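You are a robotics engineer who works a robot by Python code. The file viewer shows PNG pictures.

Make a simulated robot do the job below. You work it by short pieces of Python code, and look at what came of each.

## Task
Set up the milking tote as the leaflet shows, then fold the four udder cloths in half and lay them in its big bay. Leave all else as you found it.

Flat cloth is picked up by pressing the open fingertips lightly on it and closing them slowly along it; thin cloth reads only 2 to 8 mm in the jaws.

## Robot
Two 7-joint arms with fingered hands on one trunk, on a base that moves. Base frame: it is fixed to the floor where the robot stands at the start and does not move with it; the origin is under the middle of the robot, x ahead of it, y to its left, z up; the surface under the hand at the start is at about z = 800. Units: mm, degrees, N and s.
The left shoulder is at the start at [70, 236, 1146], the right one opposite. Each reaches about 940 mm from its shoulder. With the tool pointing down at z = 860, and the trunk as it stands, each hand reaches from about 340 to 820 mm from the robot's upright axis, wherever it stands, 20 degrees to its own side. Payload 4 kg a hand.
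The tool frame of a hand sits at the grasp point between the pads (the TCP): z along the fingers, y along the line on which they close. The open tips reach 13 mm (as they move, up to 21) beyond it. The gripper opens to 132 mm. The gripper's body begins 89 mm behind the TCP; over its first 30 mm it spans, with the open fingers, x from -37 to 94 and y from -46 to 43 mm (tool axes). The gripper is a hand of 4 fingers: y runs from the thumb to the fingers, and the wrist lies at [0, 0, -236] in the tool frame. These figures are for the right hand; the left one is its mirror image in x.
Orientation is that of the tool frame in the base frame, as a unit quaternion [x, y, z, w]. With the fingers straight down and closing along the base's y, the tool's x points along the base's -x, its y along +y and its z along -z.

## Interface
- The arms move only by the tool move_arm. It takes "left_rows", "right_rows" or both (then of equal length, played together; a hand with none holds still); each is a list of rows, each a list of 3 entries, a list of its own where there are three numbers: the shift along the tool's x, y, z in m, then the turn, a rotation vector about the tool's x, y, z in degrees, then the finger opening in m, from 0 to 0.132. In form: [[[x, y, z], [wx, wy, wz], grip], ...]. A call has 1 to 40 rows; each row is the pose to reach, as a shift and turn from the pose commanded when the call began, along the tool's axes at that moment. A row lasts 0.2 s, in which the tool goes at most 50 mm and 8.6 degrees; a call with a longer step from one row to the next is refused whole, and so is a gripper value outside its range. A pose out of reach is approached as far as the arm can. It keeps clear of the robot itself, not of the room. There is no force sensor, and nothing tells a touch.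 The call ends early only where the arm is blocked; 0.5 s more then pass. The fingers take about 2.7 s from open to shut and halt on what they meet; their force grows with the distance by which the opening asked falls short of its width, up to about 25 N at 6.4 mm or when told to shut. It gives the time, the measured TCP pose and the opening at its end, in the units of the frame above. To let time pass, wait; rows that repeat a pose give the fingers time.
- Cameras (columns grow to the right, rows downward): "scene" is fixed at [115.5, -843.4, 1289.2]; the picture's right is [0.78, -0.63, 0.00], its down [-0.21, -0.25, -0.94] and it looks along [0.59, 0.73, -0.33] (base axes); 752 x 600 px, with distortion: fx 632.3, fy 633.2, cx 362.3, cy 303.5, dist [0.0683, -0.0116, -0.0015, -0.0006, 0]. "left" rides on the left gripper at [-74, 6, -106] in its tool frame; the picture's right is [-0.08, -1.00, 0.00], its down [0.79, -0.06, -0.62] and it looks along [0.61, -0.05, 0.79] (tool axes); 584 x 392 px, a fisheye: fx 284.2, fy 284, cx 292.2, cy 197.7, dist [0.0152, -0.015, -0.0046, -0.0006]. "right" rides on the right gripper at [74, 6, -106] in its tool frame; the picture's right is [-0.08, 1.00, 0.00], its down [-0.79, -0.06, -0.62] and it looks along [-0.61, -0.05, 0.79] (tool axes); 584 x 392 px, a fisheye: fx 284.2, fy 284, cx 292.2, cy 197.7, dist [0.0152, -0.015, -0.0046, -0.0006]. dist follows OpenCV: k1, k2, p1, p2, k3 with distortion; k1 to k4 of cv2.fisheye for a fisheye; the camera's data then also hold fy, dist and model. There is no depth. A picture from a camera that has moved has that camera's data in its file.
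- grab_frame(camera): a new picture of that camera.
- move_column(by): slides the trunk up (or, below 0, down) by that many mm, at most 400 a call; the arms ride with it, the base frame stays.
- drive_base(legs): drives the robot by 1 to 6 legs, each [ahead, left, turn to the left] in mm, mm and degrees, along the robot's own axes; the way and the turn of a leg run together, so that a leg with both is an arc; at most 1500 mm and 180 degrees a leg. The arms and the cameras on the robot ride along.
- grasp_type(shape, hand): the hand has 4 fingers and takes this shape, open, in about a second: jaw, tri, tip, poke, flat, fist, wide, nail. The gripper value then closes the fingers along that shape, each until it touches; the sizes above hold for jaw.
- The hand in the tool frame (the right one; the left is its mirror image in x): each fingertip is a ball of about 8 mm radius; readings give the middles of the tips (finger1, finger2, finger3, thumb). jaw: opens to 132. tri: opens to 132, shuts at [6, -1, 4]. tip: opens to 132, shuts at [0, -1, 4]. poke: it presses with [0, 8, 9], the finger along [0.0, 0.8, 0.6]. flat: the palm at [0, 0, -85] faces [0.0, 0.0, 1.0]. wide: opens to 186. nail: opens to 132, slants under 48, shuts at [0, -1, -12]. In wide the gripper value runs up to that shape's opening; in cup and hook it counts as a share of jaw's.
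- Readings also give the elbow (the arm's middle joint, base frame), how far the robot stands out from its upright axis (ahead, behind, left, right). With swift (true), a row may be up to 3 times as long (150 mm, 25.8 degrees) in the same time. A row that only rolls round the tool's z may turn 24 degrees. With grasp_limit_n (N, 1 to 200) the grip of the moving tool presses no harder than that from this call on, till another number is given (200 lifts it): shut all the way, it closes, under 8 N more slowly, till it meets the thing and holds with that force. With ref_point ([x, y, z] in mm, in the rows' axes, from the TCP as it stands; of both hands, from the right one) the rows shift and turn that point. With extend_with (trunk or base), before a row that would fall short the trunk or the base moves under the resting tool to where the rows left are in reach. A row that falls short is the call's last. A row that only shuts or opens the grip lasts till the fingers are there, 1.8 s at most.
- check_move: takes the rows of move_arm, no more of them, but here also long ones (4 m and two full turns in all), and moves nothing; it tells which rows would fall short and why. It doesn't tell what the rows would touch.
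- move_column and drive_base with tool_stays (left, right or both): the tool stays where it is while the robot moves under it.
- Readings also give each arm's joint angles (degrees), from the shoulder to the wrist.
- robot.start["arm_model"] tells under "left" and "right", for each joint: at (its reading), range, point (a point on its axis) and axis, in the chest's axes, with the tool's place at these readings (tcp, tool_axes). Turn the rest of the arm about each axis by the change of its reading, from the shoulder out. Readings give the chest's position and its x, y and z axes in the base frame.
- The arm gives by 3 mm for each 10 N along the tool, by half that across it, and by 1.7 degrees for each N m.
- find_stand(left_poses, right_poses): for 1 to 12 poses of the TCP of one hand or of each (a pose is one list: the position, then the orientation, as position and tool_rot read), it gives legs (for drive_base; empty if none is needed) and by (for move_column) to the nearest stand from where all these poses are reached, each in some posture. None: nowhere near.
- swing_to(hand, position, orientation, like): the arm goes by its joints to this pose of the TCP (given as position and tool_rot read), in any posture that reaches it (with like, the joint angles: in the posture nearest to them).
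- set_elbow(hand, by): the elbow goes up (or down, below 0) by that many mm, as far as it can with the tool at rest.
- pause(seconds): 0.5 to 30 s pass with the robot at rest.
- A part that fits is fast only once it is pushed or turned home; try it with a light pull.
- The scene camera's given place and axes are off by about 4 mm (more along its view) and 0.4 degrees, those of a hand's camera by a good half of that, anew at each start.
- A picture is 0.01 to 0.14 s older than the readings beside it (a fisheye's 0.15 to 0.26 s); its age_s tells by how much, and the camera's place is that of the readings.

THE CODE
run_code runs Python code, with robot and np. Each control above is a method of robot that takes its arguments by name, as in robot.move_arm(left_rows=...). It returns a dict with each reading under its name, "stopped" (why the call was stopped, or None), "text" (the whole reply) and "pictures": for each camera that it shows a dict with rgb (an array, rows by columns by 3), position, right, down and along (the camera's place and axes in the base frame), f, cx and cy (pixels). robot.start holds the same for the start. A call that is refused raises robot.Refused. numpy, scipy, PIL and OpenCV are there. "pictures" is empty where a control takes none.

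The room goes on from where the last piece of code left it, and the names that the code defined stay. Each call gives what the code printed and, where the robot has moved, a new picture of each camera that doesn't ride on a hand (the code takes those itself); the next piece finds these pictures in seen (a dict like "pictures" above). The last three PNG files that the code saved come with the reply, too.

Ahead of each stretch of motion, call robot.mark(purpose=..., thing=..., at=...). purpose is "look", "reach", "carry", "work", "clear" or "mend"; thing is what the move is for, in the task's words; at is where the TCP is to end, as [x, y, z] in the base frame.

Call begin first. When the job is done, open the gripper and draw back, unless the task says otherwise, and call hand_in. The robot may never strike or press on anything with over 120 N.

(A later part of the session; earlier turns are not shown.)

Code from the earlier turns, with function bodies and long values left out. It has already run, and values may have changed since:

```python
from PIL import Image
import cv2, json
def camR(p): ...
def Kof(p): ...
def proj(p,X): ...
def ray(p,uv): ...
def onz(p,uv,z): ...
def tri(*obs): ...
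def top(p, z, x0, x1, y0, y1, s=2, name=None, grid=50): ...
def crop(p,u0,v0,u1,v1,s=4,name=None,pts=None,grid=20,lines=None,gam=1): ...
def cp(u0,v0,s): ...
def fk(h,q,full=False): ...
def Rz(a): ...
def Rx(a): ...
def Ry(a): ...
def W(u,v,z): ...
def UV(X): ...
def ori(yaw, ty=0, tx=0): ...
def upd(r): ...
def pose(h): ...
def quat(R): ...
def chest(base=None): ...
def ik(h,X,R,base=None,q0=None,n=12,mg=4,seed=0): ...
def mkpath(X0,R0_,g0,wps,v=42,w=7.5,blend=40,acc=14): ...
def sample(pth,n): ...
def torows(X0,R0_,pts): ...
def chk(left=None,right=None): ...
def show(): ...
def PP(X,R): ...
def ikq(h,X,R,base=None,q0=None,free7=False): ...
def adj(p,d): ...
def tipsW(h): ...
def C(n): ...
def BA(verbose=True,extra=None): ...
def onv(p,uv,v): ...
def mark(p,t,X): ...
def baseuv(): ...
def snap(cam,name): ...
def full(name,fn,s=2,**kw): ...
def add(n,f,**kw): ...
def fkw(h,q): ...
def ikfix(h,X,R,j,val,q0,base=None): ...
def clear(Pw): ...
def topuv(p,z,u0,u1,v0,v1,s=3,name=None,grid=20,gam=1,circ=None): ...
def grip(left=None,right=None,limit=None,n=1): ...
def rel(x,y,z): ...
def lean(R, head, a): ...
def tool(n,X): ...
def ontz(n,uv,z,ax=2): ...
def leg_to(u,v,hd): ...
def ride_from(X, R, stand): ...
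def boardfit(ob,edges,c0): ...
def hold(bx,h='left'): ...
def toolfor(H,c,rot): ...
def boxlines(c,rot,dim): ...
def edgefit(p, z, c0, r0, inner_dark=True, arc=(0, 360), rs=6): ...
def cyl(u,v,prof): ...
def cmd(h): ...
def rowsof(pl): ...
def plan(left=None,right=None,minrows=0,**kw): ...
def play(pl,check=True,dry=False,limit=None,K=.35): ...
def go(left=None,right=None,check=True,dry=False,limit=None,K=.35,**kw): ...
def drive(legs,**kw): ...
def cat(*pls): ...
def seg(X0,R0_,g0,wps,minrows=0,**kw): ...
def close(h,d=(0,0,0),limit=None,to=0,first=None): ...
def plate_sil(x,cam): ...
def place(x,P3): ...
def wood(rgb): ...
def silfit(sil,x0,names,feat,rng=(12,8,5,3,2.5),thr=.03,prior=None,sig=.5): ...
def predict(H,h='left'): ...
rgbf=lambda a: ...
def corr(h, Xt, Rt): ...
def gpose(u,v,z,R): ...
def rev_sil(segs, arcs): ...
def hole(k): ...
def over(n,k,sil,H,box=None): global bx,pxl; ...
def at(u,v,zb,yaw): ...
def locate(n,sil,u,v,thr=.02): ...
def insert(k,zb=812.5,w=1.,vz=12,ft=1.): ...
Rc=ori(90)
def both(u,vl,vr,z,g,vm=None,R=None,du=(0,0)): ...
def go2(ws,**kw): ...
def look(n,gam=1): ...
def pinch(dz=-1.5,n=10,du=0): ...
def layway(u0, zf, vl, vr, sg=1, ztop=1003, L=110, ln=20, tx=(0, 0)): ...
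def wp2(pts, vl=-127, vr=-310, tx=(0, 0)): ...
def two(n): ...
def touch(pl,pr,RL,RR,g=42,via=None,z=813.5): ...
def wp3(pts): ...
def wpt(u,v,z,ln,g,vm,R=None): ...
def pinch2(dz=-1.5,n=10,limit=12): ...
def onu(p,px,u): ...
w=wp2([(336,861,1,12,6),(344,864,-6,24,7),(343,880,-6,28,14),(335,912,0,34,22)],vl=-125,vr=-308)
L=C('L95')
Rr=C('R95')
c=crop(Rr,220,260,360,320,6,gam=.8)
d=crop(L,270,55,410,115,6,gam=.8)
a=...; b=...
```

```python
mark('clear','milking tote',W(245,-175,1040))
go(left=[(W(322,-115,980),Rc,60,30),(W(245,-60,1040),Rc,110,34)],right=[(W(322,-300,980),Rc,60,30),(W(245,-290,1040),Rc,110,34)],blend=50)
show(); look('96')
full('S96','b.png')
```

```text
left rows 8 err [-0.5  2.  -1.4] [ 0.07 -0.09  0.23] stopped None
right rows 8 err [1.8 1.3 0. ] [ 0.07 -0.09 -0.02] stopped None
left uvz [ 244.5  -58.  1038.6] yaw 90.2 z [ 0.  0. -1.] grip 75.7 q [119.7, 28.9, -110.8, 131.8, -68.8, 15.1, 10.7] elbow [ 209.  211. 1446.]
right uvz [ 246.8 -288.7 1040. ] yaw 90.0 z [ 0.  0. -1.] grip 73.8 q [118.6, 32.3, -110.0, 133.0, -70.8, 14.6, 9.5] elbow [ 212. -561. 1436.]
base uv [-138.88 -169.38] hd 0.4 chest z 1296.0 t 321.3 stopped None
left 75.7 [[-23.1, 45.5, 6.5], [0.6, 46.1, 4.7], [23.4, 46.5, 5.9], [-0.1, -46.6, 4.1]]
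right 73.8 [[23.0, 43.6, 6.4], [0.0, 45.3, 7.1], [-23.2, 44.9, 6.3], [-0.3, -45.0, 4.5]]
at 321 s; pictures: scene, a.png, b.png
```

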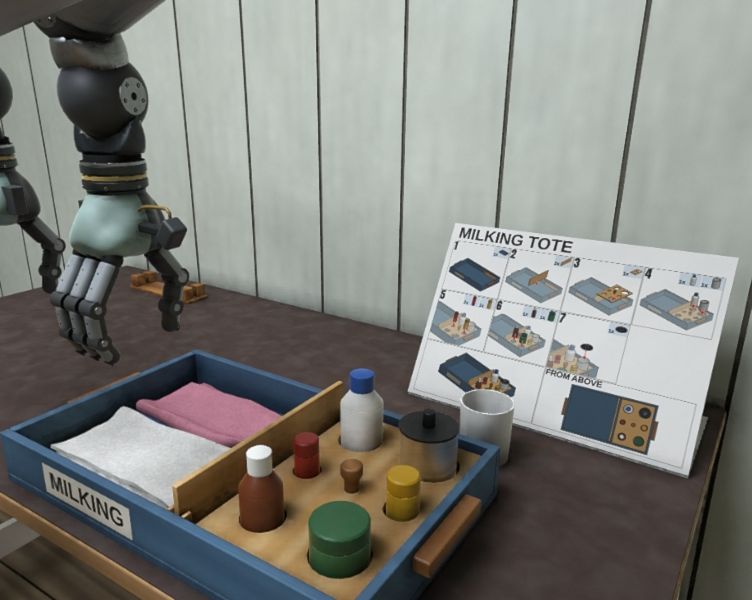

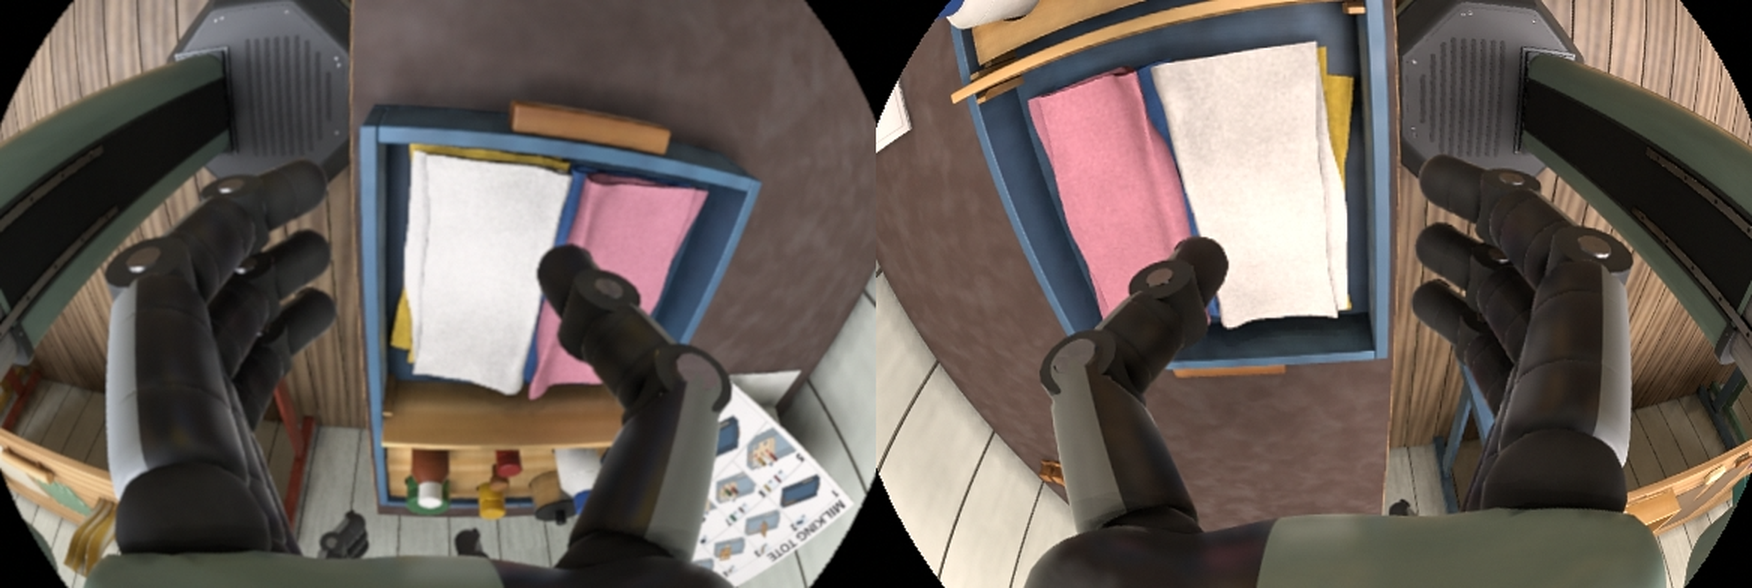

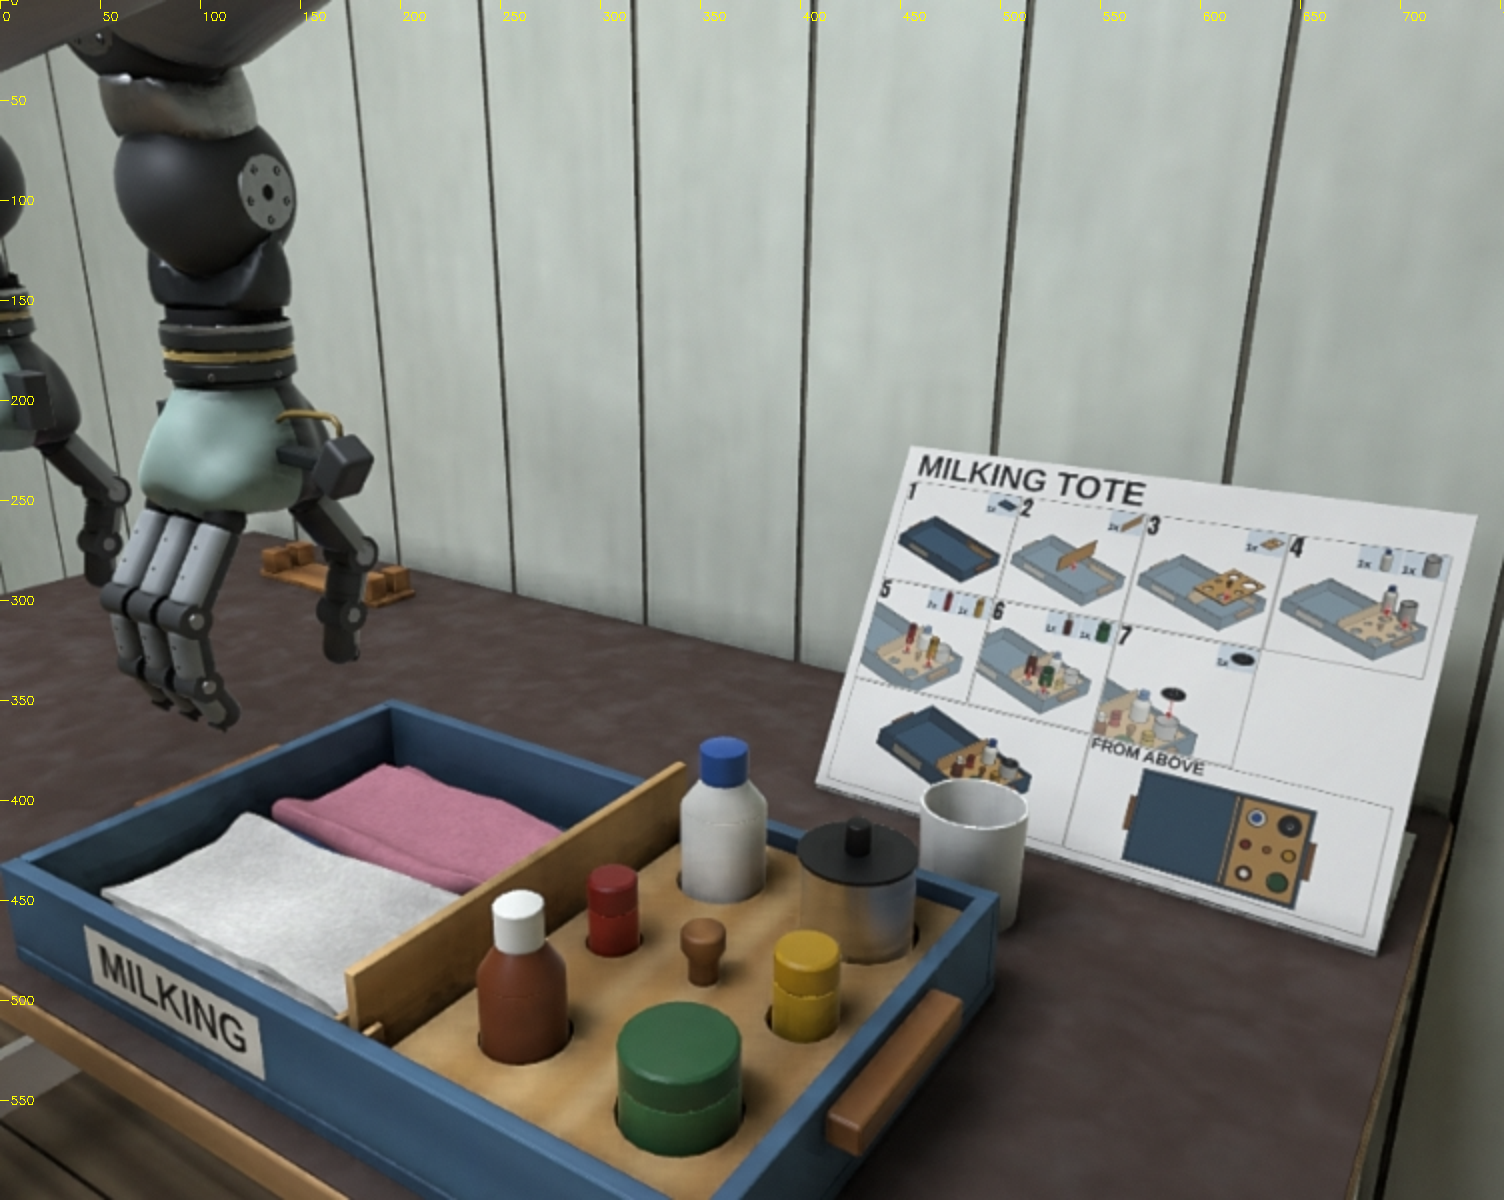

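```python
A=C('S49')['rgb'].astype(float);B=C('S96')['rgb'].astype(float)
d=np.abs(cv2.GaussianBlur(A,(0,0),1)-cv2.GaussianBlur(B,(0,0),1)).max(2)
Image.fromarray(np.clip(d*5,0,255).astype(np.uint8)).save('a.png')
a=topuv(C('L96'),828,190,520,-380,-50,2.4); b=topuv(C('R96'),828,190,520,-380,-50,2.4)
Image.fromarray(np.hstack([a,b])).save('b.png')
```

```text
at 321 s; pictures: a.png, b.png
```

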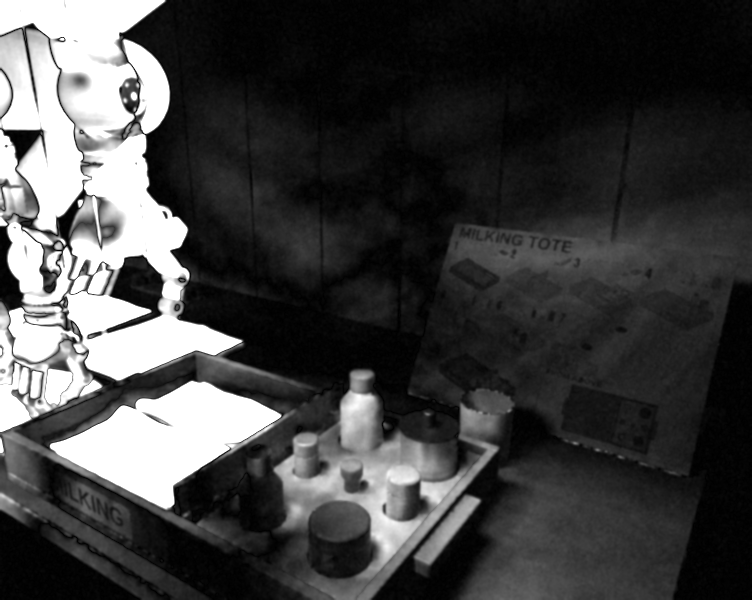

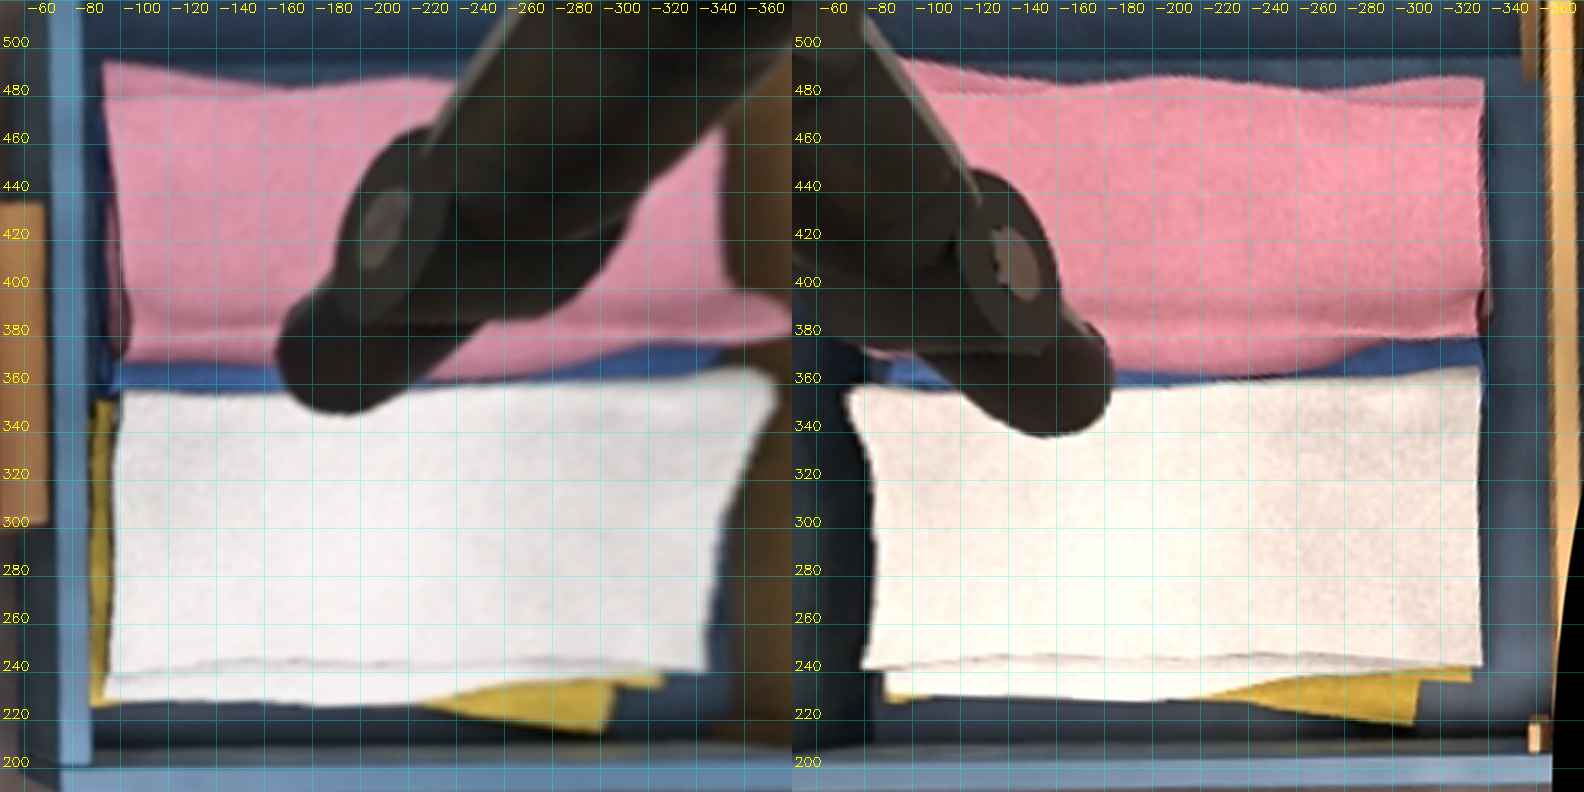

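Request:
hand_in()

```text
Handed in.
```

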